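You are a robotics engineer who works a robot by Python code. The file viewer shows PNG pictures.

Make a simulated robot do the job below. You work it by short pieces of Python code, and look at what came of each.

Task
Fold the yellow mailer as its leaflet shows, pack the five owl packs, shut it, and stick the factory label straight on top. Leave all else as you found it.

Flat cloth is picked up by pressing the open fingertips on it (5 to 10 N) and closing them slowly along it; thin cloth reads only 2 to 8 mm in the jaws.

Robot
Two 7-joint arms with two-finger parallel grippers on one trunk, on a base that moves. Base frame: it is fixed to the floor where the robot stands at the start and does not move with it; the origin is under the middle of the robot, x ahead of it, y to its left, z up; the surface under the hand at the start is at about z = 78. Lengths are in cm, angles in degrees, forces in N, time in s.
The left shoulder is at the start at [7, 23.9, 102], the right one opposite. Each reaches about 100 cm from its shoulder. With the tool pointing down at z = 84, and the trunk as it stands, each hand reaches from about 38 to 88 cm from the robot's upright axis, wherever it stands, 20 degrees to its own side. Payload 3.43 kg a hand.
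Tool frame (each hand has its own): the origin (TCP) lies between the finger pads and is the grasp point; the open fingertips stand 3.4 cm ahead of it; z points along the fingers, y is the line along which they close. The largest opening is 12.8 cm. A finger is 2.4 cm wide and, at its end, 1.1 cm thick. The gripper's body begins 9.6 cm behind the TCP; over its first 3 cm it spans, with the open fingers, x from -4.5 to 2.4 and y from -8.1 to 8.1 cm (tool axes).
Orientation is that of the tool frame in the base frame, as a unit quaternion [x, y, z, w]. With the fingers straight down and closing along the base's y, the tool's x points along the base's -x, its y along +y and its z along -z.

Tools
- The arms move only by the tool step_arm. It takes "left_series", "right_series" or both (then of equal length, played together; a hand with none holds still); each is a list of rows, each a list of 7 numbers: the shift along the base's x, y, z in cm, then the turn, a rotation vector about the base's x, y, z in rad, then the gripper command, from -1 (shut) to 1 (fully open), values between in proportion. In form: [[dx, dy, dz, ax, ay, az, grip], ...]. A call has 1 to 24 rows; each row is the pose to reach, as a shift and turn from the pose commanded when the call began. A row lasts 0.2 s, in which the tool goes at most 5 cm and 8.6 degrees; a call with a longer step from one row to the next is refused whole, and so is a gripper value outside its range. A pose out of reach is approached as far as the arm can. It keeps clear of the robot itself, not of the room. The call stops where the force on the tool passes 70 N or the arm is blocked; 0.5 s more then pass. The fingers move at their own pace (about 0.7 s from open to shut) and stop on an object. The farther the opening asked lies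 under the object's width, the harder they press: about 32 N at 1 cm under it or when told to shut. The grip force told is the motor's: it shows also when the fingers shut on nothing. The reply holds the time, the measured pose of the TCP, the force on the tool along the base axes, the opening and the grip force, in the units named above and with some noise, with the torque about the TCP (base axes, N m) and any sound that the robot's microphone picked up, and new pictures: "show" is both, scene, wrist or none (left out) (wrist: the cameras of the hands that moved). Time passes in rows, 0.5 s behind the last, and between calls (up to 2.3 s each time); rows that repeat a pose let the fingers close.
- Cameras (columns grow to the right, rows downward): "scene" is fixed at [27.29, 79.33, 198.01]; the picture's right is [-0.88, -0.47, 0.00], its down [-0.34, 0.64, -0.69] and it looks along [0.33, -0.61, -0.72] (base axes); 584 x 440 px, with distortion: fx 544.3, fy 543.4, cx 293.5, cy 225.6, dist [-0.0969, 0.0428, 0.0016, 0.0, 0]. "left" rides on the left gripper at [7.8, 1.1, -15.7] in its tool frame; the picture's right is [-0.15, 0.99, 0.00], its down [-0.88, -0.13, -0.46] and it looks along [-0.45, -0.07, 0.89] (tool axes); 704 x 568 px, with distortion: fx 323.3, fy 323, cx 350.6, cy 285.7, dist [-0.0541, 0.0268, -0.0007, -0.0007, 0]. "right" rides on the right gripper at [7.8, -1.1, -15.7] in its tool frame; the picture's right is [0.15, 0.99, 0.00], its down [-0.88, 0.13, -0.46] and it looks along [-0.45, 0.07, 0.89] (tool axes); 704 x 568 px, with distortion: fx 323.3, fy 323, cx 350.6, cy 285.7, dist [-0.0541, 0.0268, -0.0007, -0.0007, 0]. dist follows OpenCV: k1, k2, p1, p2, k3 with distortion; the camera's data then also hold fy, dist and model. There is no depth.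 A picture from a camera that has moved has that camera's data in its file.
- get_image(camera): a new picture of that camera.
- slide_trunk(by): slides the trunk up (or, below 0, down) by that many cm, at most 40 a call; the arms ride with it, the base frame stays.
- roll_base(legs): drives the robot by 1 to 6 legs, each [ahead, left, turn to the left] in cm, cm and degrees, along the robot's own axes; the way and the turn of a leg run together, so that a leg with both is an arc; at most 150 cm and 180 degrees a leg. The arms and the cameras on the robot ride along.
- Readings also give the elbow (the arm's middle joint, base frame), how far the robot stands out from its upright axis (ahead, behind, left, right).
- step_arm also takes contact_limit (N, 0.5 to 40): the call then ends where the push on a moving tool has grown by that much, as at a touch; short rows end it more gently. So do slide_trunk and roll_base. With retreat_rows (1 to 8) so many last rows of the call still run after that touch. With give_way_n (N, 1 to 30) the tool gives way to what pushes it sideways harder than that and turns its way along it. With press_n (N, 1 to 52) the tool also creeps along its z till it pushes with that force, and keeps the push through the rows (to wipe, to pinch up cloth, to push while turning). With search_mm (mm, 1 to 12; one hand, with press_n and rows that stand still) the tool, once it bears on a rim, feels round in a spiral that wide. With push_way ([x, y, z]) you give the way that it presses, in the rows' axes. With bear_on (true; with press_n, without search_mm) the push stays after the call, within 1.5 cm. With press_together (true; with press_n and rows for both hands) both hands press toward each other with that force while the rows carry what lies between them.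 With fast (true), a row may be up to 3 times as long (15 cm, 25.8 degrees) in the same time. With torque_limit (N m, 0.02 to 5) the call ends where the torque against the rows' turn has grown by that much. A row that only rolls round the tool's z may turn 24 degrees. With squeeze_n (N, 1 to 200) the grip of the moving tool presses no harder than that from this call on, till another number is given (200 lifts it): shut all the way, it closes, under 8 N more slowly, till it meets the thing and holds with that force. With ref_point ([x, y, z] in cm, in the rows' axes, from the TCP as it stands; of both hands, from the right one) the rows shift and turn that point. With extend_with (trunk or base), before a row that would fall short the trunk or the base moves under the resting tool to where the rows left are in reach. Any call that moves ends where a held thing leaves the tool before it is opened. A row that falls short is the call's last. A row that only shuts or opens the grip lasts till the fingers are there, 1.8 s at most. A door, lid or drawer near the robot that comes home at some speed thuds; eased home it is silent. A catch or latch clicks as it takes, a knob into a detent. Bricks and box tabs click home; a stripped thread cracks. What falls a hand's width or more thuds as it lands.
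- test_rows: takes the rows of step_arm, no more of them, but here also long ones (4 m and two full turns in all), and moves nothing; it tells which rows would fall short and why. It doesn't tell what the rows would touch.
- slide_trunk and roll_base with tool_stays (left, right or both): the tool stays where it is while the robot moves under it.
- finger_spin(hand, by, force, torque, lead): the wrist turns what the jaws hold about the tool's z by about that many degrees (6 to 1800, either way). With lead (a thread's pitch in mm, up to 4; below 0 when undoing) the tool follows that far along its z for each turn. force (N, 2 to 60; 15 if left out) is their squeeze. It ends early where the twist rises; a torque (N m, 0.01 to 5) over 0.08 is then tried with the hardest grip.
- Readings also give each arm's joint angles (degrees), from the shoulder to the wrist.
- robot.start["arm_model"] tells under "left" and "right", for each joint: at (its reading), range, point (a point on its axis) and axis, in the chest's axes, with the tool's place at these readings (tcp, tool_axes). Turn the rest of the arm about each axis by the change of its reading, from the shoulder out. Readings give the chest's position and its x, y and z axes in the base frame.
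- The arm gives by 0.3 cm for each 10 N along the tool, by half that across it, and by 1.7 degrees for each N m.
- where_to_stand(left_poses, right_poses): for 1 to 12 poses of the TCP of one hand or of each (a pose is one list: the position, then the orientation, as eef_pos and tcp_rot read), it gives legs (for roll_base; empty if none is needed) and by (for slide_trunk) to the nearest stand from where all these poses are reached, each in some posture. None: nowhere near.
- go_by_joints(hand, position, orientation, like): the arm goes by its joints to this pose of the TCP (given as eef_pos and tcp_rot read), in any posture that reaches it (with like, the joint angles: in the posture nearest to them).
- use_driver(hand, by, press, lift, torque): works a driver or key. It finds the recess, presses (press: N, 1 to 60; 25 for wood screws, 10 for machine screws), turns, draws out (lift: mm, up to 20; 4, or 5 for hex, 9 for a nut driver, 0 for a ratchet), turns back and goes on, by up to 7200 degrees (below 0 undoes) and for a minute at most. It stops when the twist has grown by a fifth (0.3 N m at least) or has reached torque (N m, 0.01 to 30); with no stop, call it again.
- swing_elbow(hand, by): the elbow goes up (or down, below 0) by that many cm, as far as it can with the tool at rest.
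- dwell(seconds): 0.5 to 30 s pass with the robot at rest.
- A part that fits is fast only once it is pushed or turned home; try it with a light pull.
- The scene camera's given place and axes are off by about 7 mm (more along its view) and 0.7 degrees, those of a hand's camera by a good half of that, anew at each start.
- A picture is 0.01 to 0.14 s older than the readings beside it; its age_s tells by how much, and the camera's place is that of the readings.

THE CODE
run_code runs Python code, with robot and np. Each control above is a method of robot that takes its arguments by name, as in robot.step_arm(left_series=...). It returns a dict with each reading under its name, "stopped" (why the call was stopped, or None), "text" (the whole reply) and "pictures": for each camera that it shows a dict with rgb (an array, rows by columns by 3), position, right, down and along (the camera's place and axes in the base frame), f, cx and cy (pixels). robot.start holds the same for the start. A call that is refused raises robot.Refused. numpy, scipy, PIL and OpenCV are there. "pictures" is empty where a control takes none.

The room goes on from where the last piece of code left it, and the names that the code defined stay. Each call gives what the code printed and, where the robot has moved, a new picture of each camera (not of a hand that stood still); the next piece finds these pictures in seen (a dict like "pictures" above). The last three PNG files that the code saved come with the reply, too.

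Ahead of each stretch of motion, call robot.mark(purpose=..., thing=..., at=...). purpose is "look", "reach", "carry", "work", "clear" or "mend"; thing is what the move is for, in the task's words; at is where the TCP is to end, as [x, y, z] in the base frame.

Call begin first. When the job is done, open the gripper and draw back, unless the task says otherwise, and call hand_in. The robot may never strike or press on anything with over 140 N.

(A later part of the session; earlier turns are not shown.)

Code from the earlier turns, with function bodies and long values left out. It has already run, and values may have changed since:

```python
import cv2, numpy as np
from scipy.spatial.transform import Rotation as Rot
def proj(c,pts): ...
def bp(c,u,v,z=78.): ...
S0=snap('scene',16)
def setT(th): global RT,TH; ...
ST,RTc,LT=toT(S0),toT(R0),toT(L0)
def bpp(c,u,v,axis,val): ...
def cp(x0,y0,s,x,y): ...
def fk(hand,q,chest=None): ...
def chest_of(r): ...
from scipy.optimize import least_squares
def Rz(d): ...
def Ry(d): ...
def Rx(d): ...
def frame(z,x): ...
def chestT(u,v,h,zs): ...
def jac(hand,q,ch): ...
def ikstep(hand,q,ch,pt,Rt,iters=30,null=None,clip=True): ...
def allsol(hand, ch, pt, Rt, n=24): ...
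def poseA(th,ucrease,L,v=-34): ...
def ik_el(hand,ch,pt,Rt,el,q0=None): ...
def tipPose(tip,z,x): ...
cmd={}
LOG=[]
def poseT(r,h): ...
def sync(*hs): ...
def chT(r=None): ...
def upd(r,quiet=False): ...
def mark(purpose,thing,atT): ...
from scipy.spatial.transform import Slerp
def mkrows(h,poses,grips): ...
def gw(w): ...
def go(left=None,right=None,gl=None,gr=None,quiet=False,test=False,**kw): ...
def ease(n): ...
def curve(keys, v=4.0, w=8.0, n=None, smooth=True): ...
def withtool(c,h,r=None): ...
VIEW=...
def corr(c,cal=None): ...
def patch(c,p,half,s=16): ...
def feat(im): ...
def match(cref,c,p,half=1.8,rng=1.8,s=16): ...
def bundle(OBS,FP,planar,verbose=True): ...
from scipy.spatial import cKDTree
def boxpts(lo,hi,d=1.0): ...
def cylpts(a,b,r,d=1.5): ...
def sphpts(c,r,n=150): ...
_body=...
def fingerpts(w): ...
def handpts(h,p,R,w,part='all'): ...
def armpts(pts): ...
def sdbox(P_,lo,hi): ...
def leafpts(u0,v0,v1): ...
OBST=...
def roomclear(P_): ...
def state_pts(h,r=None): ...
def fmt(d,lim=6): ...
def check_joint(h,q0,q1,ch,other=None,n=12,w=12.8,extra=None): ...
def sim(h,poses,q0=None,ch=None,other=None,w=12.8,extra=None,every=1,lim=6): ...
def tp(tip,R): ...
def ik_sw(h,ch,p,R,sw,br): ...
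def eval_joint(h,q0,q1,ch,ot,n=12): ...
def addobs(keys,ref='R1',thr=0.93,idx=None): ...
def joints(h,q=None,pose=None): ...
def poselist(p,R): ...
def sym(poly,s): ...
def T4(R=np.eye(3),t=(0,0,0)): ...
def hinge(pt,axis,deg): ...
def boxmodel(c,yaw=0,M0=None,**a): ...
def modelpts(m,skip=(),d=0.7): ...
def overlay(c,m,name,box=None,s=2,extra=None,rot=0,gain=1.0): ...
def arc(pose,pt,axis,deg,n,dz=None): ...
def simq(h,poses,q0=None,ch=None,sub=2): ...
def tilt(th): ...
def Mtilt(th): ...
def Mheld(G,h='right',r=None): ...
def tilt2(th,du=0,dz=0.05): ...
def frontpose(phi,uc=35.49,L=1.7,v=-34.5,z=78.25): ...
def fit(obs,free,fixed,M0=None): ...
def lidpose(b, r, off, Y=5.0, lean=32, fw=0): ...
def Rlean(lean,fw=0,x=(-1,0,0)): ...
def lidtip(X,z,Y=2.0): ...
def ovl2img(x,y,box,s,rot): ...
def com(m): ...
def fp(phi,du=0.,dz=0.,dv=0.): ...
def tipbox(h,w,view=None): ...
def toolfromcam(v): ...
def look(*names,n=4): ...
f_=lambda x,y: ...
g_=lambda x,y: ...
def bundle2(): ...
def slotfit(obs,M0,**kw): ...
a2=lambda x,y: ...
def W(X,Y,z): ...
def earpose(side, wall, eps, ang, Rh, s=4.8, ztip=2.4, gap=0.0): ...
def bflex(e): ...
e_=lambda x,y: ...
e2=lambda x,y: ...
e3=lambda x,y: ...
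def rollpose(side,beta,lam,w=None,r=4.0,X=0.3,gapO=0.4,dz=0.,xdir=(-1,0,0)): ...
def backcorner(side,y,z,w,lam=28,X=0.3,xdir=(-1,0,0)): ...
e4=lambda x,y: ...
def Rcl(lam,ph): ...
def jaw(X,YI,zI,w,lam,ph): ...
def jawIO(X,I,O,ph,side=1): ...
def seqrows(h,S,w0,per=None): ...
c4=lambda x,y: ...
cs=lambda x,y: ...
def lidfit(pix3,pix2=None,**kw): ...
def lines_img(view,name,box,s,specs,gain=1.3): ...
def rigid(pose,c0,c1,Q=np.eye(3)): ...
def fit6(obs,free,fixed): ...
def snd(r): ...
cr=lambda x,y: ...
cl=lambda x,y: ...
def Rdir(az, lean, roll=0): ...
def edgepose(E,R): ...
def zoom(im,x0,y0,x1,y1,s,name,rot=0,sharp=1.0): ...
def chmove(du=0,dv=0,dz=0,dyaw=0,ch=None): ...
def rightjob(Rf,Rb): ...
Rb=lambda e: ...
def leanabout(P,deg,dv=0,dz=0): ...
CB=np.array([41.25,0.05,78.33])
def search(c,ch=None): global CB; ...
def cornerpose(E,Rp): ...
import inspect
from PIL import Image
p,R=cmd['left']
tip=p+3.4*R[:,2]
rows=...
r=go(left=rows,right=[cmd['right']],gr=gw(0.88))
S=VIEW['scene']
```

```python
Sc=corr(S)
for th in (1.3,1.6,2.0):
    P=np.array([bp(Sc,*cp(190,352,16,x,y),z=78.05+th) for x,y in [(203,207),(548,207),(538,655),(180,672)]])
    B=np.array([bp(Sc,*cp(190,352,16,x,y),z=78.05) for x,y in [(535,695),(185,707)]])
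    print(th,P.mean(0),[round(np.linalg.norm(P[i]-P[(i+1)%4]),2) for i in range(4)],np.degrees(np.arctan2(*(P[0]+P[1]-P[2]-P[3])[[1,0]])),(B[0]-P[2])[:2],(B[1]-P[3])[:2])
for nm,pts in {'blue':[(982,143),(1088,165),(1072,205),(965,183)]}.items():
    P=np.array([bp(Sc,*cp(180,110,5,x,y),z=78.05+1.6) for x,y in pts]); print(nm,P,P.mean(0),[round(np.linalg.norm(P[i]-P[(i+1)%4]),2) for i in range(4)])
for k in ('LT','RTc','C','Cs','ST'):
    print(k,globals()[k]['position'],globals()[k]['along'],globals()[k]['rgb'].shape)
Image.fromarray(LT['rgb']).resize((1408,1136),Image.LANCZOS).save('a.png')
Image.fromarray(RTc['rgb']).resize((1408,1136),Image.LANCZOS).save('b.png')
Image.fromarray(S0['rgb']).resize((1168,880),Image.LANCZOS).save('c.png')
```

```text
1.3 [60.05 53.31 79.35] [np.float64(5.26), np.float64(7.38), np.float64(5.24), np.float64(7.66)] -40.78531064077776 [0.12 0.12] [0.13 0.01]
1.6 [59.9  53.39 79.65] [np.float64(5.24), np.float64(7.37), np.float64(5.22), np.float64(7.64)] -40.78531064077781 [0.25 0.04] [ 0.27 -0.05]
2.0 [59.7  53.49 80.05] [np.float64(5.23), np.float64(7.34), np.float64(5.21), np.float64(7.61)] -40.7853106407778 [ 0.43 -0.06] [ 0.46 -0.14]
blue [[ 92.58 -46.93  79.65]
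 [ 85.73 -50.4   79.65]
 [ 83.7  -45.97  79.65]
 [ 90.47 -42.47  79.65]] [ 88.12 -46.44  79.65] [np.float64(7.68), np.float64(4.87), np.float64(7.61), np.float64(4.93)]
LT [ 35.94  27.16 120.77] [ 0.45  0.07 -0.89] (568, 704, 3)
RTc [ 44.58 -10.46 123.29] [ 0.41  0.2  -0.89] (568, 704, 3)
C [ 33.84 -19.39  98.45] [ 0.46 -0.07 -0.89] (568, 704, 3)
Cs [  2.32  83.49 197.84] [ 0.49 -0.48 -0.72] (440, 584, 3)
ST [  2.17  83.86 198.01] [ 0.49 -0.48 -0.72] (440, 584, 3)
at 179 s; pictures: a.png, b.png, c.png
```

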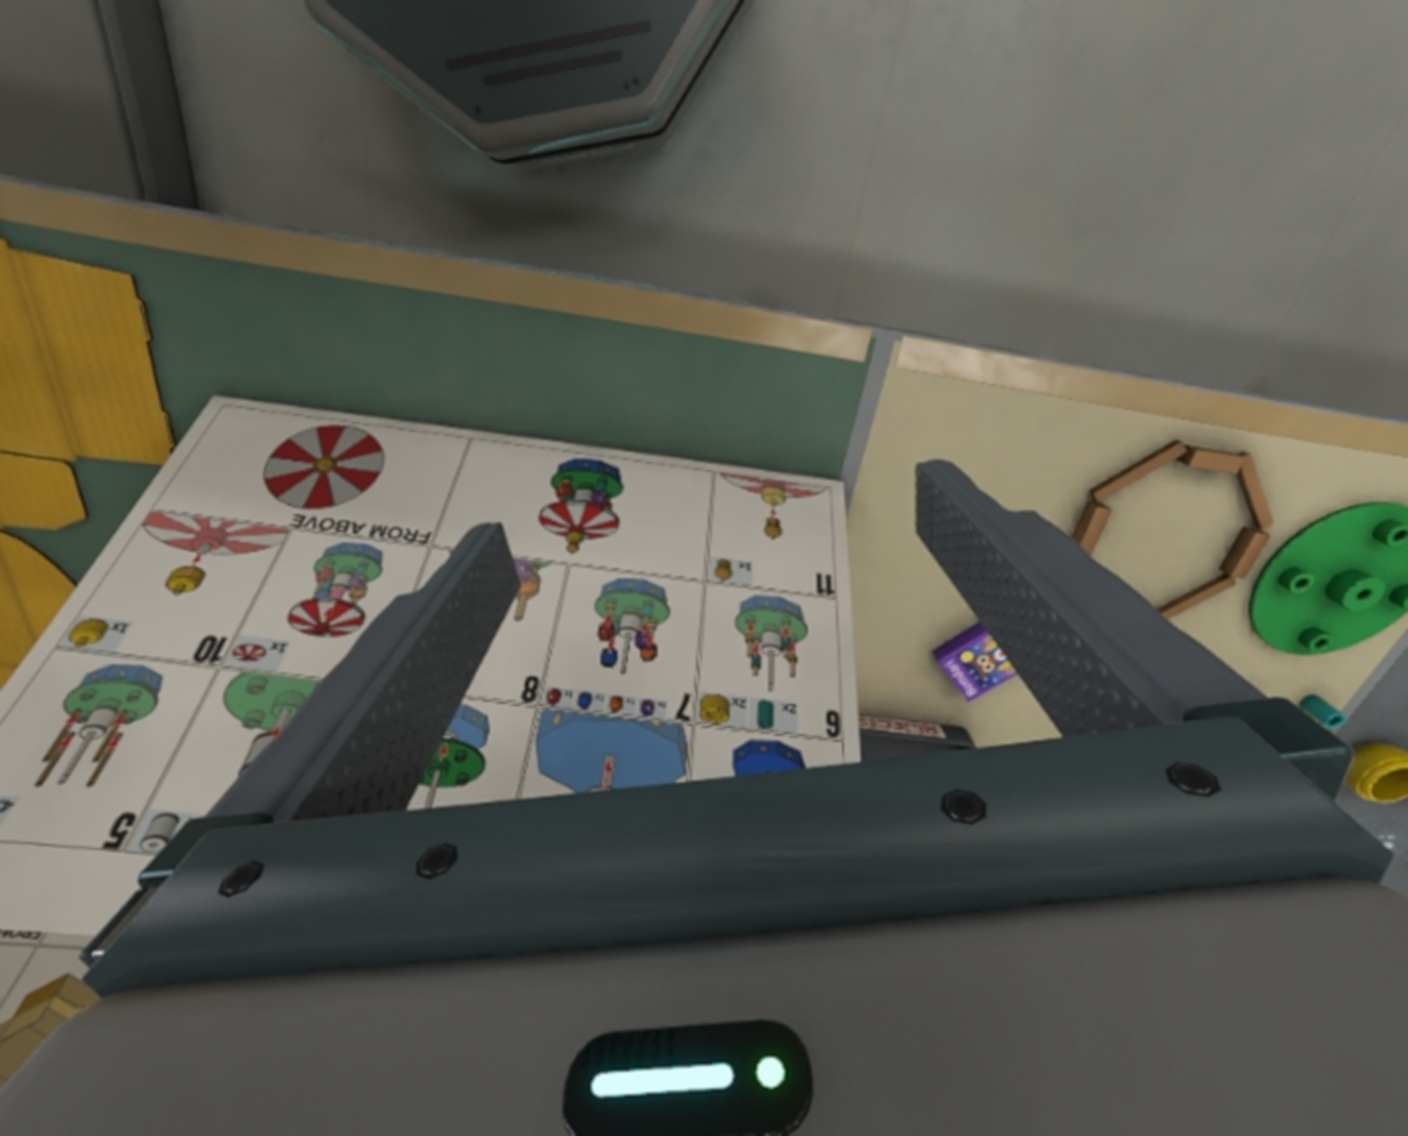

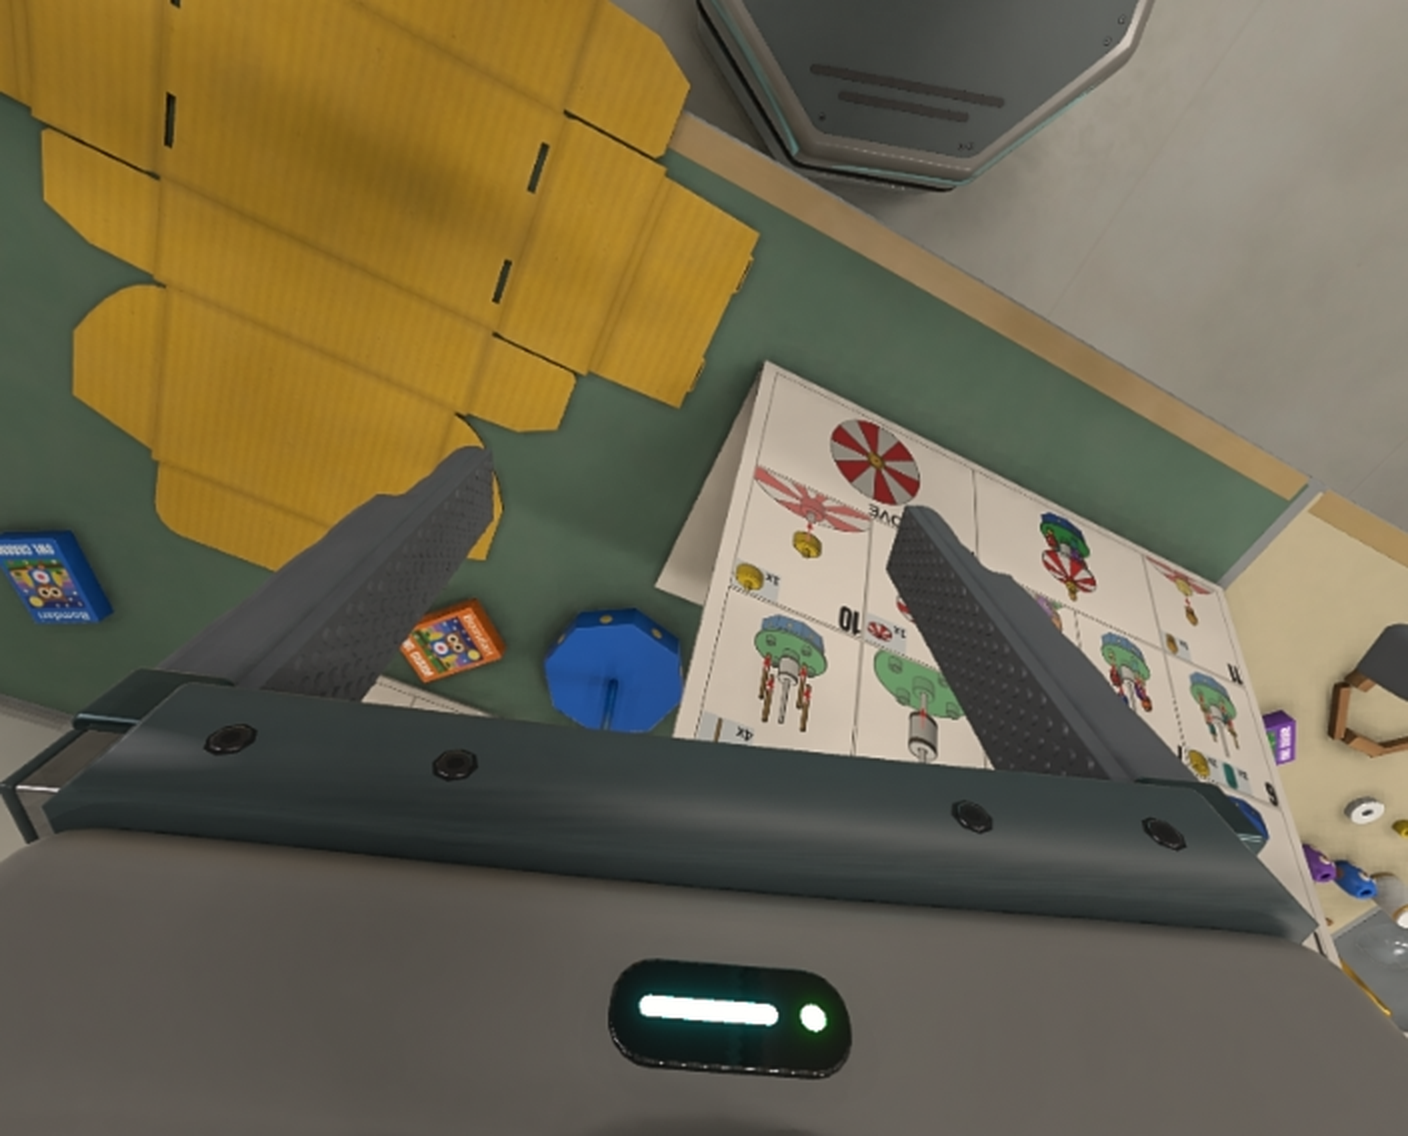

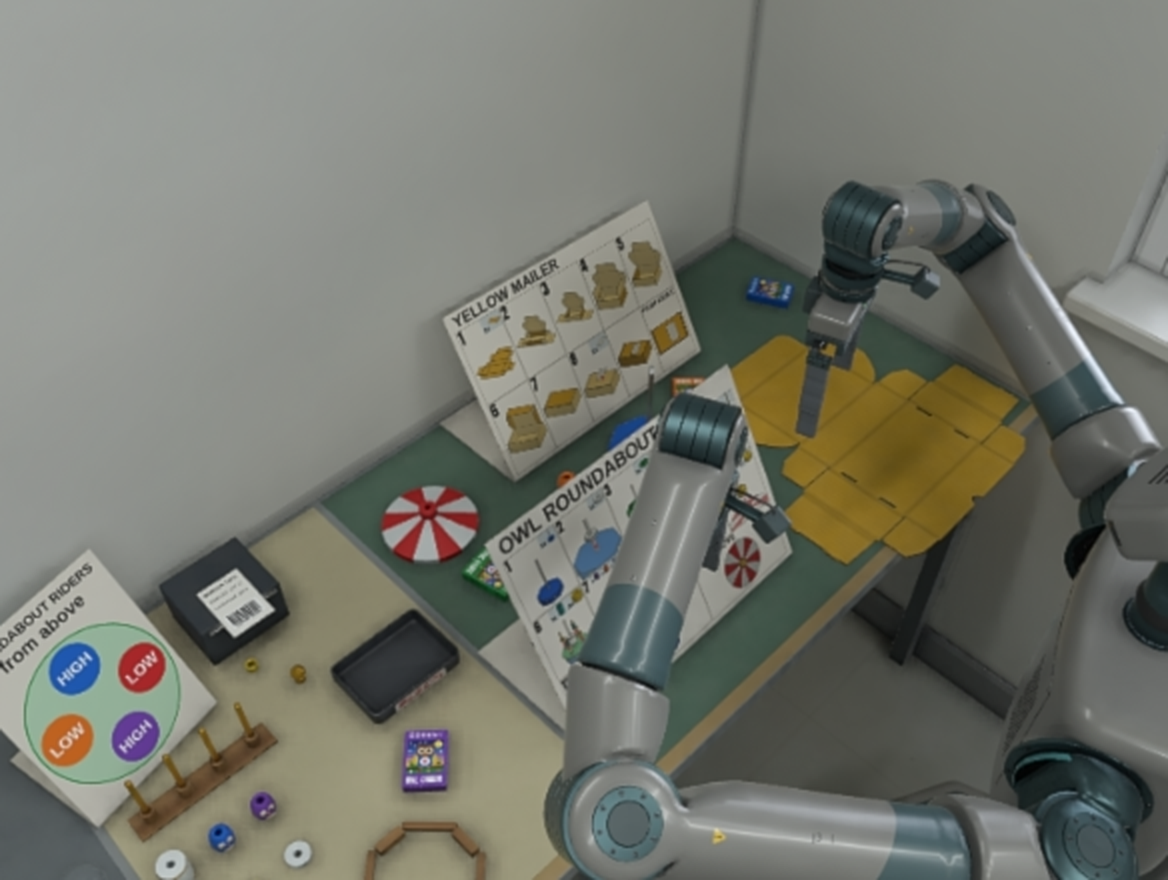

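```python
Rc=corr(dict(RTc,name='right')); Lc=corr(dict(LT,name='left'))
def quad(c,pts,z,conv=None):
    P=np.array([bp(c,*(conv(x,y) if conv else (x,y)),z=z) for x,y in pts])
    L=[np.linalg.norm(P[(i+1)%len(P)]-P[i]) for i in range(len(P))]; A=[np.degrees(np.arctan2(*(P[(i+1)%len(P)]-P[i])[[1,0]])) for i in range(len(P))]
    print(P[:,:2].round(2).tolist(),'c',P.mean(0),'L',np.round(L,2),'ang',np.round(A,1)); return P
zoom(RTc['rgb'],185,285,265,355,12,'a.png')
zoom(RTc['rgb'],0,255,70,325,12,'b.png')
quad(Sc,[(258,868),(365,935),(317,815)],79.55,lambda x,y:cp(180,110,5,x,y))
quad(Sc,[(781,392),(860,395),(781,445)],79.55,lambda x,y:cp(180,110,5,x,y))
zoom(S['rgb'],70,260,160,340,11,'c.png',sharp=0.7)
```

```text
[[78.76, 31.69], [71.31, 30.49], [79.32, 26.95]] c [76.46 29.71 79.55] L [7.55 8.75 4.77] ang [-170.9  -23.8   96.7]
[[84.85, -17.19], [81.11, -20.64], [81.5, -13.53]] c [ 82.49 -17.12  79.55] L [5.08 7.12 4.97] ang [-137.3   86.9  -47.6]
at 179 s; pictures: a.png, b.png, c.png
```

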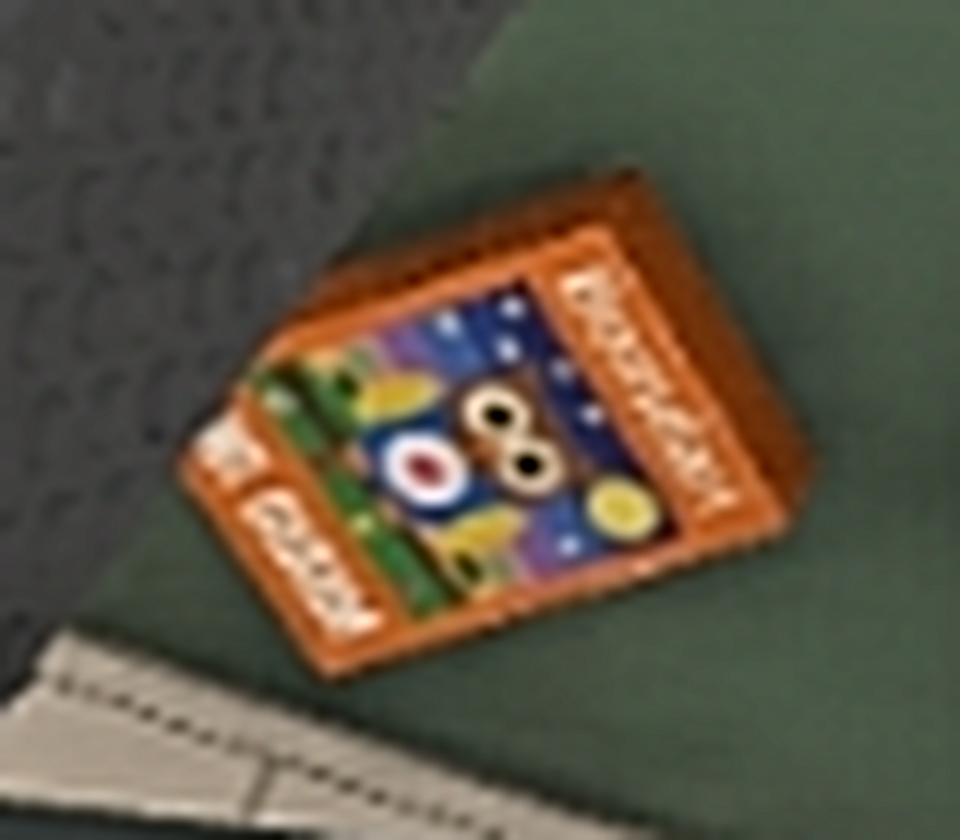

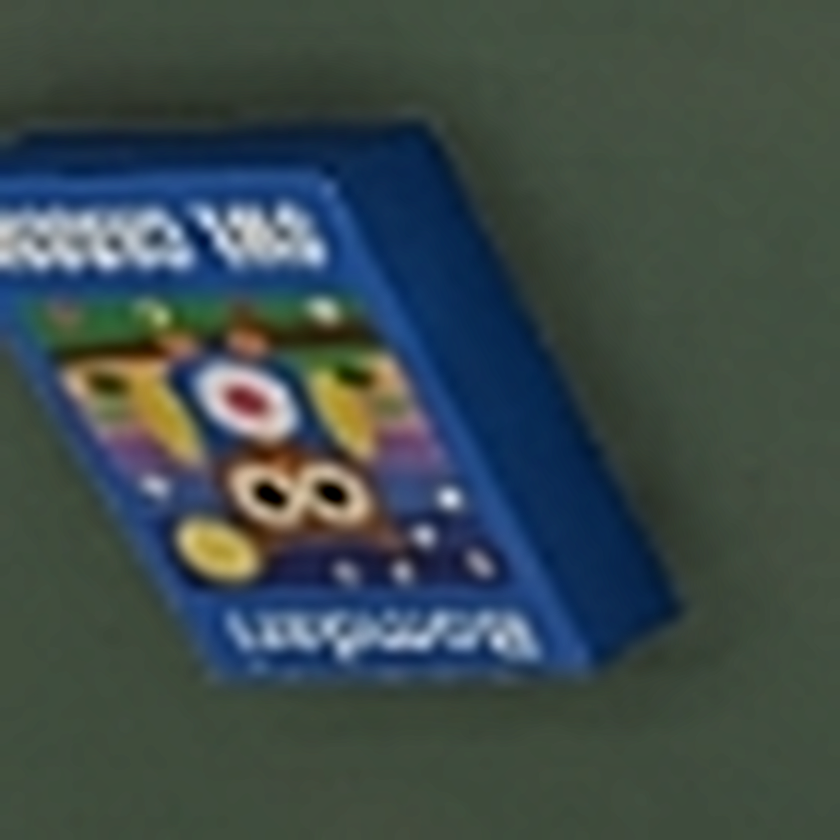

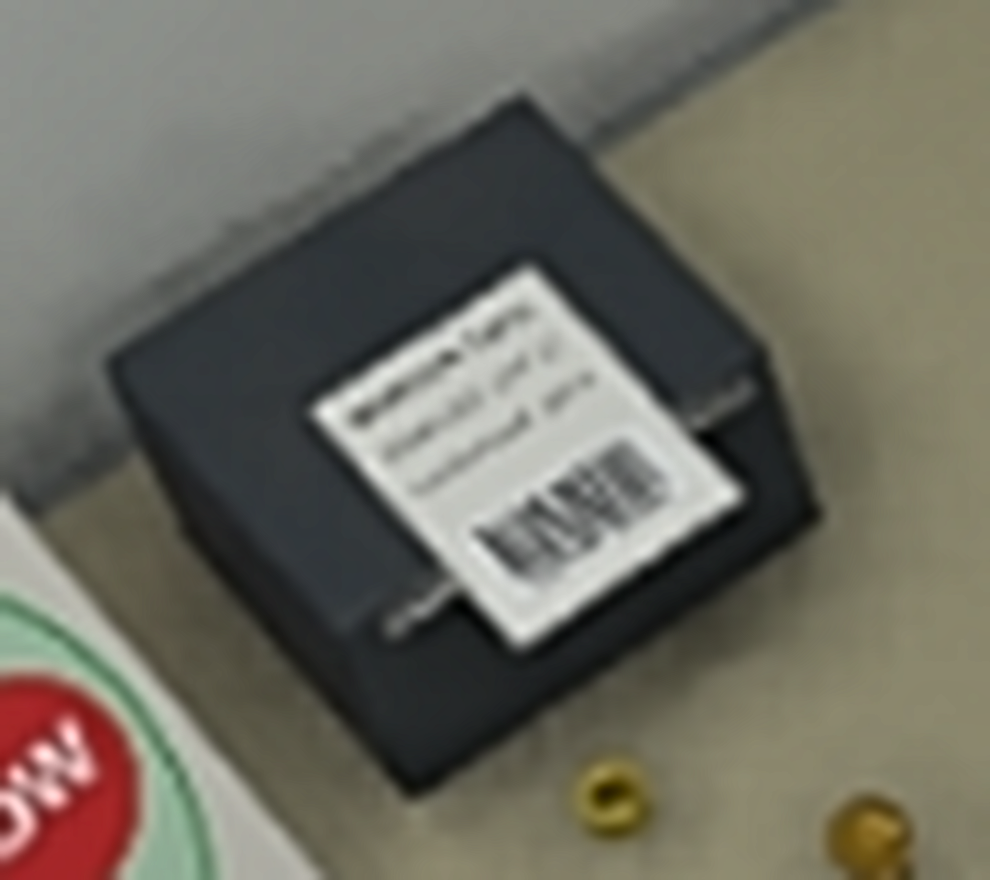

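```python
def packpts(u,v,a,L=7.5,Wd=5.0,H=1.8,z0=78.05):
    P=np.array([[sx*L/2,sy*Wd/2,z] for z in (H,0) for sx,sy in ((1,1),(1,-1),(-1,-1),(-1,1))])
    return P@Rz(a).T+[u,v,z0]
def fitpack(obs,x0,dims=None):
    def mk(x): return packpts(*x[:3],*(dims or x[3:6]))
    def f(x):
        P=mk(x); out=[]
        for c,uv in obs:
            d=proj(c,P)-np.array(uv); out.append(d[np.argmin(np.linalg.norm(d,axis=1))])
        return np.concatenate(out)
    r=least_squares(f,x0 if dims is None else x0[:3]); print(np.round(r.x,2),'res',np.round(r.fun,1)); return r.x
oo=[(Rc,cp(185,285,12,x,y)) for x,y in [(605,225),(790,525),(335,685),(635,172),(820,470)]]
fitpack(oo,[80.8,-16.3,-47,7.5,5,1.8])
fitpack(oo+[(Sc,cp(180,110,5,x,y)) for x,y in [(781,392),(860,395)]],[80.8,-16.3,-47,7.5,5,1.8])
ob=[(Rc,cp(0,255,12,x,y)) for x,y in [(335,175),(595,675),(212,678),(425,122),(685,612)]]
fitpack(ob,[88.1,-46.4,27,7.5,5,1.8])
fitpack(ob+[(Sc,cp(180,110,5,x,y)) for x,y in [(982,143),(1088,165),(965,183),(1070,220),(965,197)]],[88.1,-46.4,27,7.5,5,1.8])
# dispenser
D=lambda x,y:cp(70,260,11,x,y)
b1=bp(Sc,*D(412,798),z=78.05); b2=bp(Sc,*D(822,517),z=78.05); b3=bp(Sc,*D(180,528),z=78.05); print(b1,b2,b3)
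for h in (6,7,8,9):
    print(h,[bp(Sc,*D(x,y),z=78.05+h)[:2].round(1).tolist() for x,y in [(342,635),(767,352),(108,362),(522,92)]])
quad(Sc,[(310,408),(528,262),(745,495),(520,652)],78.05+7,D)
```

```text
[ 81.23 -16.35 -41.46   8.15   5.22   1.8 ] res [ 0.8 -1.9  1.9 -2.3 -0.3 -0.8 -1.7  2.5 -0.6  2.3]
[ 80.77 -16.37 -42.71   8.17   5.3    1.12] res [-0.2 -0.5  0.9  0.1 -0.3 -2.8 -0.6  0.4  0.2  0.9 -1.7 -0.2 -1.2 -1.1]
[ 88.32 -46.57  26.62   7.44   5.23   1.44] res [-0.5 -0.3  0.2 -0.3 -0.  -0.1  0.4  0.3 -0.1  0.4]
[ 88.3  -46.57  26.19   7.49   5.17   1.43] res [-0.5 -0.5 -0.  -0.2  0.1 -0.3  0.4  0.1 -0.3  0.5  0.  -0.3 -0.6 -0.2  0.1  0.2 -0.5  0.6 -0.4  0.6]
[89.94 64.51 78.05] [89.94 52.89 78.05] [100.67  64.56  78.05]
6 [[90.5, 64.3], [90.5, 52.7], [101.2, 64.3], [101.4, 52.6]]
7 [[89.7, 64.5], [89.7, 53.0], [100.4, 64.5], [100.6, 52.9]]
8 [[88.9, 64.6], [88.9, 53.2], [99.5, 64.6], [99.7, 53.2]]
9 [[88.2, 64.8], [88.1, 53.5], [98.6, 64.8], [98.8, 53.4]]
[[95.82, 61.68], [95.95, 55.61], [86.58, 55.63], [86.48, 61.76]] c [91.21 58.67 85.05] L [6.06 9.37 6.14 9.34] ang [-88.8 179.9  90.9  -0.5]
at 179 s; pictures: none, as the robot has not moved
```

```python
def swivel(h,r):
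    ch=chT(r); p,R=poseT(r,h); w=p-23.6*R[:,2]; s=ch[0]+ch[1]@np.array([6.59,23.95 if h=='left' else -23.95,0])
    d=np.linalg.norm(w-s); ax=(w-s)/d; dn=np.array([0,0,-1.])+ax*ax[2]; dn/=np.linalg.norm(dn); o=np.cross(ax,dn)*(1 if h=='left' else -1)
    e=RT.T@np.array(r[h+'_elbow'])-s
    return np.degrees(np.arctan2(e@o,e@dn)),d
for r in LOG[::3]:
    if 'left_eef_pos' in r and 'right_eef_pos' in r:
        print('t%.0f'%r['clock'],'ch',chT(r)[0].round(0),[ (h[0],np.round(swivel(h,r)).tolist(),np.round(r[h+'_joint angles']).astype(int).tolist()) for h in ('left','right')])
print(robot.start['text'][:1500])
```

```text
t6 ch [ -4.  -3. 102.] [('l', [77.0, 52.0], [105, 32, -66, 107, -66, 114, -96]), ('r', [84.0, 63.0], [110, 10, -72, 81, -72, 112, -126])]
t17 ch [ -4.  -3. 142.] [('l', [84.0, 40.0], [40, 50, -85, 130, -134, 54, -94]), ('r', [100.0, 59.0], [121, 22, -90, 91, -61, 102, -140])]
t29 ch [ -5.  -3. 142.] [('l', [85.0, 40.0], [40, 50, -85, 129, -134, 54, -94]), ('r', [45.0, 64.0], [-28, 4, 4, 77, -12, 42, -76])]
t34 ch [ -5.  -3. 142.] [('l', [84.0, 40.0], [40, 50, -85, 129, -134, 54, -94]), ('r', [28.0, 50.0], [-27, 12, -4, 109, 5, -16, -85])]
t39 ch [ -4.  -3. 142.] [('l', [84.0, 40.0], [40, 50, -85, 130, -134, 54, -94]), ('r', [45.0, 52.0], [22, 31, -32, 107, 34, -98, -59])]
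t44 ch [ -5.   3. 145.] [('l', [84.0, 40.0], [40, 50, -85, 130, -134, 55, -94]), ('r', [19.0, 55.0], [13, 16, -4, 100, 17, -102, -88])]
t50 ch [ -1.   2. 145.] [('l', [85.0, 40.0], [40, 50, -85, 129, -134, 54, -94]), ('r', [62.0, 69.0], [-13, 20, -24, 62, 20, 47, -92])]
t59 ch [ -1.   2. 145.] [('l', [61.0, 62.0], [42, 4, -90, 83, -141, 53, -82]), ('r', [84.0, 69.0], [-20, 21, -23, 64, 19, 52, -91])]
t64 ch [ -1.   2. 145.] [('l', [68.0, 63.0], [57, 9, -82, 82, -120, 60, -96]), ('r', [84.0, 68.0], [-20, 21, -23, 64, 19, 52, -91])]
t73 ch [ -1.   2. 145.] [('l', [74.0, 52.0], [50, 32, -82, 106, -125, 58, -93]), ('r', [24.0, 50.0], [-5, 16, -10, 109, 16, -102, -90])]
t82 ch [ -1.   2. 146.] [('l', [54.0, 58.0], [34, 12, -87, 93, -148, 57, -82]), ('r', [24.0, 51.0], [-5, 17, -10, 109, 15, -102, -90])]
t89 ch [ -0.   2. 145.] [('l', [57.0, 55.0], [35, 18, -85, 100, -147, 59, -82]), ('r', [24.0, 50.0], [-5, 16, -10, 109, 16, -102, -90])]
t95 ch [ -1.   2. 145.] [('l', [64.0, 61.0], [45, -2, -101, 86, -150, 87, -68]), ('r', [24.0, 51.0], [-5, 16, -10, 109, 16, -102, -90])]
t99 ch [ -1.   2. 146.] [('l', [66.0, 63.0], [46, -2, -98, 80, -139, 80, -75]), ('r', [23.0, 51.0], [-5, 16, -10, 109, 16, -102, -90])]
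t103 ch [ -1.   2. 145.] [('l', [67.0, 63.0], [47, -2, -101, 82, -146, 82, -70]), ('r', [24.0, 51.0], [-5, 17, -10, 109, 16, -102, -90])]
t108 ch [ -1.   2. 145.] [('l', [60.0, 60.0], [44, -3, -101, 88, -141, 86, -66]), ('r', [31.0, 48.0], [-18, 19, -7, 114, 16, -88, -91])]
t113 ch [ -1.   2. 146.] [('l', [66.0, 50.0], [39, 22, -96, 110, -152, 58, -70]), ('r', [28.0, 50.0], [-14, 18, -8, 110, 15, -91, -91])]
t120 ch [ -1.   2. 145.] [('l', [63.0, 64.0], [43, -3, -99, 79, -136, 77, -75]), ('r', [27.0, 50.0], [-14, 18, -8, 110, 14, -91, -91])]
t126 ch [ -1.   2. 145.] [('l', [69.0, 66.0], [50, -1, -95, 73, -129, 76, -85]), ('r', [21.0, 53.0], [-1, 15, -10, 104, 15, -99, -90])]
t131 ch [ -1.   2. 145.] [('l', [69.0, 66.0], [49, -1, -96, 73, -129, 76, -84]), ('r', [21.0, 52.0], [-1, 15, -10, 105, 15, -98, -90])]
t141 ch [ -1.   2. 146.] [('l', [70.0, 66.0], [49, -1, -96, 73, -129, 75, -85]), ('r', [-4.0, 55.0], [-9, -6, 22, 100, 57, -90, -83])]
t149 ch [ -1.   2. 146.] [('l', [91.0, 50.0], [47, 39, -101, 109, -137, 69, -83]), ('r', [5.0, 52.0], [-8, 4, -9, 107, 32, -100, 0])]
t157 ch [ -1.   2. 146.] [('l', [90.0, 50.0], [47, 39, -101, 109, -138, 69, -82]), ('r', [2.0, 58.0], [3, 0, -21, 94, 31, -77, -2])]
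t166 ch [ -1.   2. 146.] [('l', [91.0, 50.0], [47, 40, -101, 110, -137, 69, -83]), ('r', [13.0, 56.0], [11, 5, -32, 97, 26, -98, 21])]
t172 ch [ -1.   2. 146.] [('l', [91.0, 51.0], [47, 39, -101, 109, -137, 69, -83]), ('r', [13.0, 58.0], [12, 3, -40, 93, 11, -100, 26])]
t179 ch [ -1.   2. 146.] [('l', [55.0, 53.0], [8, 34, -64, 104, -152, 15, -149]), ('r', [15.0, 58.0], [12, 3, -40, 92, 12, -99, 26])]
clock: 0.0
left_eef_pos: [50.4, 13.9, 104.89]
left_tcp_rot: [0.0, 1.0, 0.0, -0.001]
left_contact_force: [-1.6, -0.5, 0.1]
left_moment: [-0.01, 0.01, -0.03]
left_gripper_width: 12.78
left_grip_force: 0.0
left_joint angles: [105.4, 30.9, -66.4, 106.4, -66.6, 115.1, -96.3]
left_elbow: [43.51, 43.29, 113.18]
right_eef_pos: [47.25, -22.43, 107.73]
right_tcp_rot: [0.0, 1.0, 0.001, -0.001]
right_contact_force: [0.6, -0.1, -0.2]
right_moment: [-0.01, 0.0, -0.01]
right_gripper_width: 12.8
right_grip_force: 0.2
right_joint angles: [112.3, 42.8, -70.0, 110.5, -59.9, 115.1, -102.4]
right_elbow: [37.45, -50.95, 115.61]
trunk travel left (down, up): [-50.0, 44.0]
robot x, y, heading: [-0.22, 0.07, -0.1]
stands out: [55.1, 29.9, 51.2, 58.7]
chest position: [0.35, -0.18, 101.99]
chest axes: [[1.0, 0.0, -0.004], [0.0, 1.0, 0.0004], [0.004, -0.0004, 1.0]]
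at 179 s; pictures: none, as the robot has not moved
```

```python
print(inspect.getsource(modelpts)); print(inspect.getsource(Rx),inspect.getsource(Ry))
def Rv(yaw=0,pitch=0,roll=0):
    # vertical hand, camera toward -u at yaw 0; pitch>0: top leans to the camera's side; roll>0: top leans to the hand's left
    return Rz(yaw)@Ry(-pitch)@Rx(-roll)@frame([0,0,-1],[-1,0,0])
print(Rv(0,20)[:,2],Rv(0,0,20)[:,2],Rv(90)[:,0])
ANG=dict(f=83,b=85,l=1,t=0,efL=90,efR=90,ebL=90,ebR=90,oL=90,oR=90,sL=90,sR=90,iL=90,iR=90)
CB2=np.array([46.5,-19,78.33])
BP=modelpts(boxmodel(CB2,0,**ANG)); BT=cKDTree(BP)
def evalpose(h,ch,pose,w=7):
    out=[]
    p,R=pose
    for sw,el,q6 in allsol(h,ch,p,R):
        if sw not in (30,60,90,120): continue
        s=ch[0]+ch[1]@np.array([6.59,23.95 if h=='left' else -23.95,0]); wr=p-23.6*R[:,2]
        A=np.concatenate([cylpts(s,el,6.3,2),sphpts(el,7.7),cylpts(el,wr,5.5,2)])
        d=roomclear(A); d['box']=BT.query(A)[0].min(); k=min(d,key=d.get)
        out.append(f'{sw}:q6 {q6:.0f} {k} {d[k]:.1f}')
    s=ch[0]+ch[1]@np.array([6.59,23.95 if h=='left' else -23.95,0])
    return 'd %.0f '%np.linalg.norm(p-23.6*R[:,2]-s)+' | '.join(out)
KP={'orange':('right',tp([80.5,-16.2,78.4],Rv(-46))),'blueW':('right',tp([88.3,-46.6,78.4],Rv(26))),'blueL':('right',tp([88.3,-46.6,78.9],Rv(-64,25))),
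'Rplace':('right',tp(CB2+[1,-4,0.5],Rv(0))),'Rflap':('right',tp(CB2+[9,-14,13],Rv(-90,-15))),'Rtuck':('right',tp(CB2+[11,-2,23],Rv(-90))),
'green':('left',tp([75.4,28.5,78.4],Rv(9))),'purple':('left',tp([60,53.3,78.4],Rv(-41))),'Lplace':('left',tp(CB2+[1,4,0.5],Rv(0))),'Lflap':('left',tp(CB2+[8,7,11],Rv(-90,25))),
'label':('left',tp([89,58.7,85],Rv(0,80)@Rz(90)))}
for c in [(14,2,145,0),(18,2,145,-8),(18,-2,135,0),(20,0,140,0)]:
    ch=(np.array(c[:3],float),Rz(c[3])); print(c)
    for k,(h,ps) in KP.items(): print('  ',k,evalpose(h,ch,ps))
```

```text
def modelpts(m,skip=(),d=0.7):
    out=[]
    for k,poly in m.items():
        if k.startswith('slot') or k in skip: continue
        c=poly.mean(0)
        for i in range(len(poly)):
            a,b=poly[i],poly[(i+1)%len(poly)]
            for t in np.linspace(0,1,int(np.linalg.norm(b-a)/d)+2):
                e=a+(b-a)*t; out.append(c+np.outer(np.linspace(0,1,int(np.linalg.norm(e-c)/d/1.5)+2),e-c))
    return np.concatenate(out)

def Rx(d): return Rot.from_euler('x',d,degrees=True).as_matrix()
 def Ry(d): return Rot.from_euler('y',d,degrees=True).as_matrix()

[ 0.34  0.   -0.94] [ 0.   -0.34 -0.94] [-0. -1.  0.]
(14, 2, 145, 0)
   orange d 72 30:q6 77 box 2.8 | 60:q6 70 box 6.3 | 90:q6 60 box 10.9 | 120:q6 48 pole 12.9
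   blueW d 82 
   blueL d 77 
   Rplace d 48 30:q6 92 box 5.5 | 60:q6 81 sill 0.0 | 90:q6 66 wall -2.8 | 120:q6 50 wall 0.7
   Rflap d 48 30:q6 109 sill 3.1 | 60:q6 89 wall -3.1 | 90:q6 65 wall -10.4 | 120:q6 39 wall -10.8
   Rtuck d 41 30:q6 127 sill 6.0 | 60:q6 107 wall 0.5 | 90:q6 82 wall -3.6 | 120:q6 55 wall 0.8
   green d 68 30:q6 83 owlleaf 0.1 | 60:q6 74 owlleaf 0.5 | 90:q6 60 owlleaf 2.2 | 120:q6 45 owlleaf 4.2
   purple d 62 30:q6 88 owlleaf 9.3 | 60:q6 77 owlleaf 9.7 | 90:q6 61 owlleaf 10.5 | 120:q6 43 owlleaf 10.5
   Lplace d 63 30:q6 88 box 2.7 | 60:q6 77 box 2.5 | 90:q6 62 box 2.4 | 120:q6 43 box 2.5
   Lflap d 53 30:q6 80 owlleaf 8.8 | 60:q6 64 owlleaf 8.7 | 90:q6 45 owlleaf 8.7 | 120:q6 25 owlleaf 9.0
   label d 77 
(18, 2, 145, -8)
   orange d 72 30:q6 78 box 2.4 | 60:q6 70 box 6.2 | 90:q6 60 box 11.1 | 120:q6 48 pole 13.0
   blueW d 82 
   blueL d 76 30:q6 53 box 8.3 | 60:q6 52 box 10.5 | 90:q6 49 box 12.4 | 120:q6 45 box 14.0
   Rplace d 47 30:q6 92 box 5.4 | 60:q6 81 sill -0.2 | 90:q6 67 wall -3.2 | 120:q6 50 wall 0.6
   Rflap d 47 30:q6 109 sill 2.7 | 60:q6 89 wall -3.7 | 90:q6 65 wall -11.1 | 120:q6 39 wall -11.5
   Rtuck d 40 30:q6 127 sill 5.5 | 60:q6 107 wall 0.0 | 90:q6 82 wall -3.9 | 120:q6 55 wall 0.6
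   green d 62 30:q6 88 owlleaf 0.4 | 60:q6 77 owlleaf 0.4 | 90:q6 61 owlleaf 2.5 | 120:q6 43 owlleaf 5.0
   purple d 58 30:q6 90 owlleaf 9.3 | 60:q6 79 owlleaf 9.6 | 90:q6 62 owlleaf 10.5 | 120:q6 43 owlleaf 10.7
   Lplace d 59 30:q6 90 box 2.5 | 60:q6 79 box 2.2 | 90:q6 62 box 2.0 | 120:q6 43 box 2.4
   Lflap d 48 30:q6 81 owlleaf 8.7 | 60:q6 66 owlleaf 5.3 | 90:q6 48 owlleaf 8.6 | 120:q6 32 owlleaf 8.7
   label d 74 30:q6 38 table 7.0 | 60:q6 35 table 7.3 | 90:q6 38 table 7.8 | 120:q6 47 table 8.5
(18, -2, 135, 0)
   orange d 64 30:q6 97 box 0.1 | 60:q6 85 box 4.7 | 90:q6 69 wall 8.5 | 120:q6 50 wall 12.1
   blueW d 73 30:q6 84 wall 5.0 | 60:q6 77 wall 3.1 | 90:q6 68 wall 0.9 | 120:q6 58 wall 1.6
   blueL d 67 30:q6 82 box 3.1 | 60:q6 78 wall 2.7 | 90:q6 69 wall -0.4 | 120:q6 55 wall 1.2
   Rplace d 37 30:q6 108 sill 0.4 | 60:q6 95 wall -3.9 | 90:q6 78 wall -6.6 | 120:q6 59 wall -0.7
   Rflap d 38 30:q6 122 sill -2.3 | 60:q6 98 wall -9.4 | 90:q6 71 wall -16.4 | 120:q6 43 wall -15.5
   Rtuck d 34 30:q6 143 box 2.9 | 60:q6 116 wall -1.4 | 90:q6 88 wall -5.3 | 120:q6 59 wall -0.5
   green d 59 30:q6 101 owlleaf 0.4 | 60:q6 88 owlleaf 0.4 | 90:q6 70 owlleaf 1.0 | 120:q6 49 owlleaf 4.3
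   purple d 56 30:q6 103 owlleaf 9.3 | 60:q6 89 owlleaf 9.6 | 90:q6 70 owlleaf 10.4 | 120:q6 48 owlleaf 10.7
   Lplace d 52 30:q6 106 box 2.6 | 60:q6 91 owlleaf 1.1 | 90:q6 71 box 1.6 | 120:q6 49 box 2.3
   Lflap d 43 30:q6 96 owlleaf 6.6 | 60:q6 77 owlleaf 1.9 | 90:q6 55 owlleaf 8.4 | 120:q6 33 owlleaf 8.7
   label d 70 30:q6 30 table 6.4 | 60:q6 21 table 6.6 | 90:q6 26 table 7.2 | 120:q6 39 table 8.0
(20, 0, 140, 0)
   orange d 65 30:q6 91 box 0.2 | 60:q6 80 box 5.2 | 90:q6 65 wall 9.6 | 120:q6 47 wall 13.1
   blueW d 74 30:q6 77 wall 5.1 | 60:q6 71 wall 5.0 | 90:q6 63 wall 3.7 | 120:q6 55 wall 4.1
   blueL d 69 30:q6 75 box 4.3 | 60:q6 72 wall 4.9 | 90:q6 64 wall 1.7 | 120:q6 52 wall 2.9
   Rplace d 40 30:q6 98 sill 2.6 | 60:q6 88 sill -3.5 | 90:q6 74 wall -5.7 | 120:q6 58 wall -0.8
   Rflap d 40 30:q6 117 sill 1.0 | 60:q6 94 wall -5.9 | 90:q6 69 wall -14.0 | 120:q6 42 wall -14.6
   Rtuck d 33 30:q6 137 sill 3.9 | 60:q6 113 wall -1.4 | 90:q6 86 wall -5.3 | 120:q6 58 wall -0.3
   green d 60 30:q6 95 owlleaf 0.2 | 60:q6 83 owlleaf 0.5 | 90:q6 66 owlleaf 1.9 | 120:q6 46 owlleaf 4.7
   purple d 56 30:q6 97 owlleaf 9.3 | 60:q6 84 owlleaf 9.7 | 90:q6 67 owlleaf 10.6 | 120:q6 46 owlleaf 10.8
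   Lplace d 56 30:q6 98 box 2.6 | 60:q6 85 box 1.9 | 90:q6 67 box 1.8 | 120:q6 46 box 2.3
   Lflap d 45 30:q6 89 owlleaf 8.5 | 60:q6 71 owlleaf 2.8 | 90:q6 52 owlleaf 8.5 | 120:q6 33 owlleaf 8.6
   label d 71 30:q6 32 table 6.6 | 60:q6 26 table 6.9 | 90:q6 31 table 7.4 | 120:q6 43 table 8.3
at 179 s; pictures: none, as the robot has not moved
```

```python
chF=(np.array([17,2,145.5]),Rz(-4)); ch0=chT()
def ride(pose,a,b):
    Q=b[1]@a[1].T; return (b[0]+Q@(pose[0]-a[0]),Q@pose[1])
def tipof(ps): return ps[0]+3.4*ps[1][:,2]
sync('right'); pr,Rr=cmd['right']; pl,Rl=cmd['left']; tl=tipof(cmd['left'])
dB=CB2-CB; dB[2]=0
Rk=[(pr,Rr)]+[(pr+np.array(d),Rr) for d in ([0,-1.5,1.0],[-0.3,-8,1.3],[0.3,-15,1.3],[2.6,-18.2,1.2],[dB[0]-0.3,dB[1],0.7],dB+[0,0,-0.05])]
Rrows=[(pr,Rr)]*3+curve(Rk,v=2.8,n=11)
pre_purple=tp([57.5,55.5,97],Rv(-41,0))
Lend=ride(pre_purple,chF,ch0); print(tipof(Lend))
Lk=[cmd['left'],tp(tl+[-0.3,1.5,6.5],Rl),tp([38,4,98],Rv(-40,25,15)),tp([43,26,100],Rv(-48,8,3)),Lend]
Lrows=curve(Lk,v=4.5,w=8); print(len(Lrows),len(Rrows))
sim('left',Lrows,w=4,extra=modelpts(boxmodel(CB,0,**ANG)),every=1,lim=8)
print()
sim('right',Rrows,w=1,every=2,lim=12)
```

```text
[48.5  47.77 97.  ]
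17 14
0 tip [ 37.43 -10.66  86.53] el [ 23.  43. 109.] q [   7   34  -62  107 -153   20 -148]  {'table': 6.0, 'box': 0.9}
1 tip [37.28 -9.51 90.61] el [ 22.  45. 110.] q [   6   37  -59  114 -154   25 -146]  {'box': 4.4}
2 tip [37.3  -7.37 93.06] el [ 23.  46. 111.] q [   7   38  -57  123 -155   40 -143]  {'box': 5.8}
3 tip [37.44 -4.27 95.16] el [ 25.  47. 112.] q [  10   41  -56  130 -153   53 -141]  {'box': 5.8}
4 tip [37.66 -0.6  96.82] el [ 27.  48. 114.] q [  13   44  -56  135 -150   64 -139]  {'box': 6.9}
5 tip [37.94  3.26 97.87] el [ 29.  49. 116.] q [  17   46  -56  139 -147   74 -138]  {}
6 tip [38.46  7.5  98.58] el [ 30.  52. 119.] q [  19   51  -55  141 -141   77 -139]  {'box': 7.9}
7 tip [39.36 11.8  99.16] el [ 30.  54. 122.] q [  20   56  -54  141 -136   77 -141]  {'box': 7.6}
8 tip [40.43 16.08 99.58] el [ 30.  57. 125.] q [  22   61  -53  140 -131   77 -145]  {'box': 7.6}
9 tip [41.57 20.35 99.87] el [ 30.  59. 128.] q [  22   66  -52  139 -126   76 -149]  {}
10 tip [ 42.68  24.66 100.  ] el [ 29.  60. 131.] q [  23   71  -52  136 -123   75 -154]  {}
11 tip [43.72 28.91 99.93] el [ 28.  62. 134.] q [  23   76  -52  133 -119   72 -159]  {}
12 tip [44.76 33.1  99.65] el [ 27.  63. 137.] q [  22   80  -52  130 -116   68 -166]  {}
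13 tip [45.81 37.27 99.15] el [ 26.  64. 139.] q [  22   84  -53  125 -113   65 -172]  {}
14 tip [46.86 41.42 98.45] el [ 28.  64. 144.] q [  97   85 -135  121 -112   56 -172] ERR 0.7 {}
15 tip [47.92 45.52 97.56] el [ 28.  64. 144.] q [  96   85 -135  118 -115   57 -172] ERR 2.1 {}
16 tip [48.5  47.77 97.  ] el [ 27.  64. 144.] q [  96   86 -135  117 -116   58 -172] ERR 2.9 {}

0 tip [ 41.53 -10.52  79.48] el [ 11. -26. 104.] q [ 13   3 -40  91  12 -99  26]  {'table': 1.4, 'owlleaf': 8.9}
2 tip [ 41.53 -10.52  79.48] el [ 11. -26. 104.] q [ 13   3 -40  91  12 -99  26]  {'table': 1.4, 'owlleaf': 8.9}
4 tip [ 41.48 -13.69  80.63] el [ 11. -28. 104.] q [  13    6  -38   94   14 -100   24]  {'table': 2.6, 'owlleaf': 11.3}
6 tip [ 41.24 -18.2   80.78] el [ 10. -31. 105.] q [  13   10  -36   96   17 -100   22]  {'table': 2.7}
8 tip [ 41.45 -22.71  80.78] el [  9. -34. 105.] q [ 13  14 -33  96  20 -99  19]  {'table': 2.7, 'sill': 9.4}
10 tip [ 42.5  -27.05  80.76] el [ 10. -36. 106.] q [ 14  16 -31  94  23 -98  16]  {'table': 2.7, 'sill': 7.1}
12 tip [ 46.11 -29.52  80.36] el [ 13. -36. 107.] q [ 19  16 -30  86  24 -95  12]  {'table': 2.3, 'sill': 6.8}
13 tip [ 46.78 -29.57  79.43] el [ 14. -36. 107.] q [ 20  15 -30  83  24 -93  12]  {'table': 1.4, 'sill': 7.1}
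at 179 s; pictures: none, as the robot has not moved
```

```python
for z0,z1 in ((-9.7,-11),(-11,-13),(-13,-16),(-16,-20),(-20,-30)):
    m=(_body[:,2]<=z0)&(_body[:,2]>z1); print(z0,z1,_body[m].min(0),_body[m].max(0))
pre_purple=tp([58.5,52.5,95],Rv(49,-10))
Lend=ride(pre_purple,chF,ch0); print(tipof(Lend),np.degrees(Rot.from_matrix(Lend[1]@Rl.T).as_rotvec()))
sl=Slerp([0,1],Rot.from_matrix([Rl,Lend[1]]))
Lk=[cmd['left'],tp(tl+[-0.3,1.0,5.5],sl(0.03).as_matrix()),tp([38.5,3,93],sl(0.3).as_matrix()),tp([43,24,95],sl(0.68).as_matrix()),Lend]
Lrows=curve(Lk,v=4.5,w=8); print(len(Lrows),len(Rrows))
qL=sim('left',Lrows,w=6,extra=modelpts(boxmodel(CB,0,**ANG)),every=1,lim=8)
```

```text
-9.7 -11 [ -4.5  -8.1 -10.6] [  2.4   8.1 -10.6]
-11 -13 [ -4.5  -8.1 -12.6] [  3.    8.1 -11.6]
-13 -16 [ -4.5  -6.5 -15.9] [  3.    6.5 -13.7]
-16 -20 [ -5.    -6.5  -19.95] [  5.03   6.5  -17.  ]
-20 -30 [ -6.25  -6.22 -29.86] [  6.26   6.28 -20.03]
[48.95 44.63 95.  ] [39.55 61.06 65.53]
15 14
0 tip [ 37.41 -10.78  86.62] el [ 22.  43. 109.] q [   6   33  -61  107 -154   22 -148]  {'table': 5.6, 'box': 1.1}
1 tip [37.31 -9.51 90.18] el [ 21.  44. 109.] q [   3   34  -56  116 -155   31 -143]  {'box': 4.2}
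2 tip [37.59 -6.37 91.5 ] el [ 19.  46. 109.] q [   0   36  -50  122 -156   40 -137]  {'box': 6.3}
3 tip [38.   -1.94 92.33] el [ 18.  48. 111.] q [  -3   39  -46  127 -155   46 -131]  {'box': 6.9}
4 tip [38.45  2.58 92.94] el [ 18.  51. 113.] q [  -5   43  -42  130 -153   51 -126]  {'box': 7.3}
5 tip [39.06  6.85 93.55] el [ 18.  53. 115.] q [  -6   47  -38  133 -150   56 -120]  {'box': 6.4}
6 tip [39.95 11.3  94.14] el [ 19.  55. 117.] q [  -7   51  -34  134 -145   60 -114]  {'box': 7.5}
7 tip [40.99 15.79 94.62] el [ 20.  58. 120.] q [  -7   56  -30  134 -139   62 -110]  {'box': 7.0}
8 tip [42.1  20.27 94.93] el [ 21.  59. 123.] q [  -7   61  -27  133 -132   64 -106]  {'box': 5.8}
9 tip [43.19 24.76 95.  ] el [ 21.  61. 126.] q [  -7   65  -25  130 -126   65 -104]  {'box': 7.4}
10 tip [44.33 29.2  94.99] el [ 22.  62. 129.] q [  -7   69  -23  126 -119   65 -104]  {}
11 tip [45.55 33.6  94.98] el [ 23.  63. 131.] q [  -7   72  -22  121 -113   66 -105]  {}
12 tip [46.83 37.96 94.99] el [ 23.  63. 132.] q [  -5   74  -21  114 -107   69 -107]  {}
13 tip [48.18 42.28 95.  ] el [ 24.  63. 133.] q [  -2   74  -22  107 -103   73 -109]  {'owlleaf': 6.7}
14 tip [48.95 44.63 95.  ] el [ 24.  63. 132.] q [   0   74  -22  103 -102   77 -110]  {'owlleaf': 6.5}
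at 179 s; pictures: none, as the robot has not moved
```

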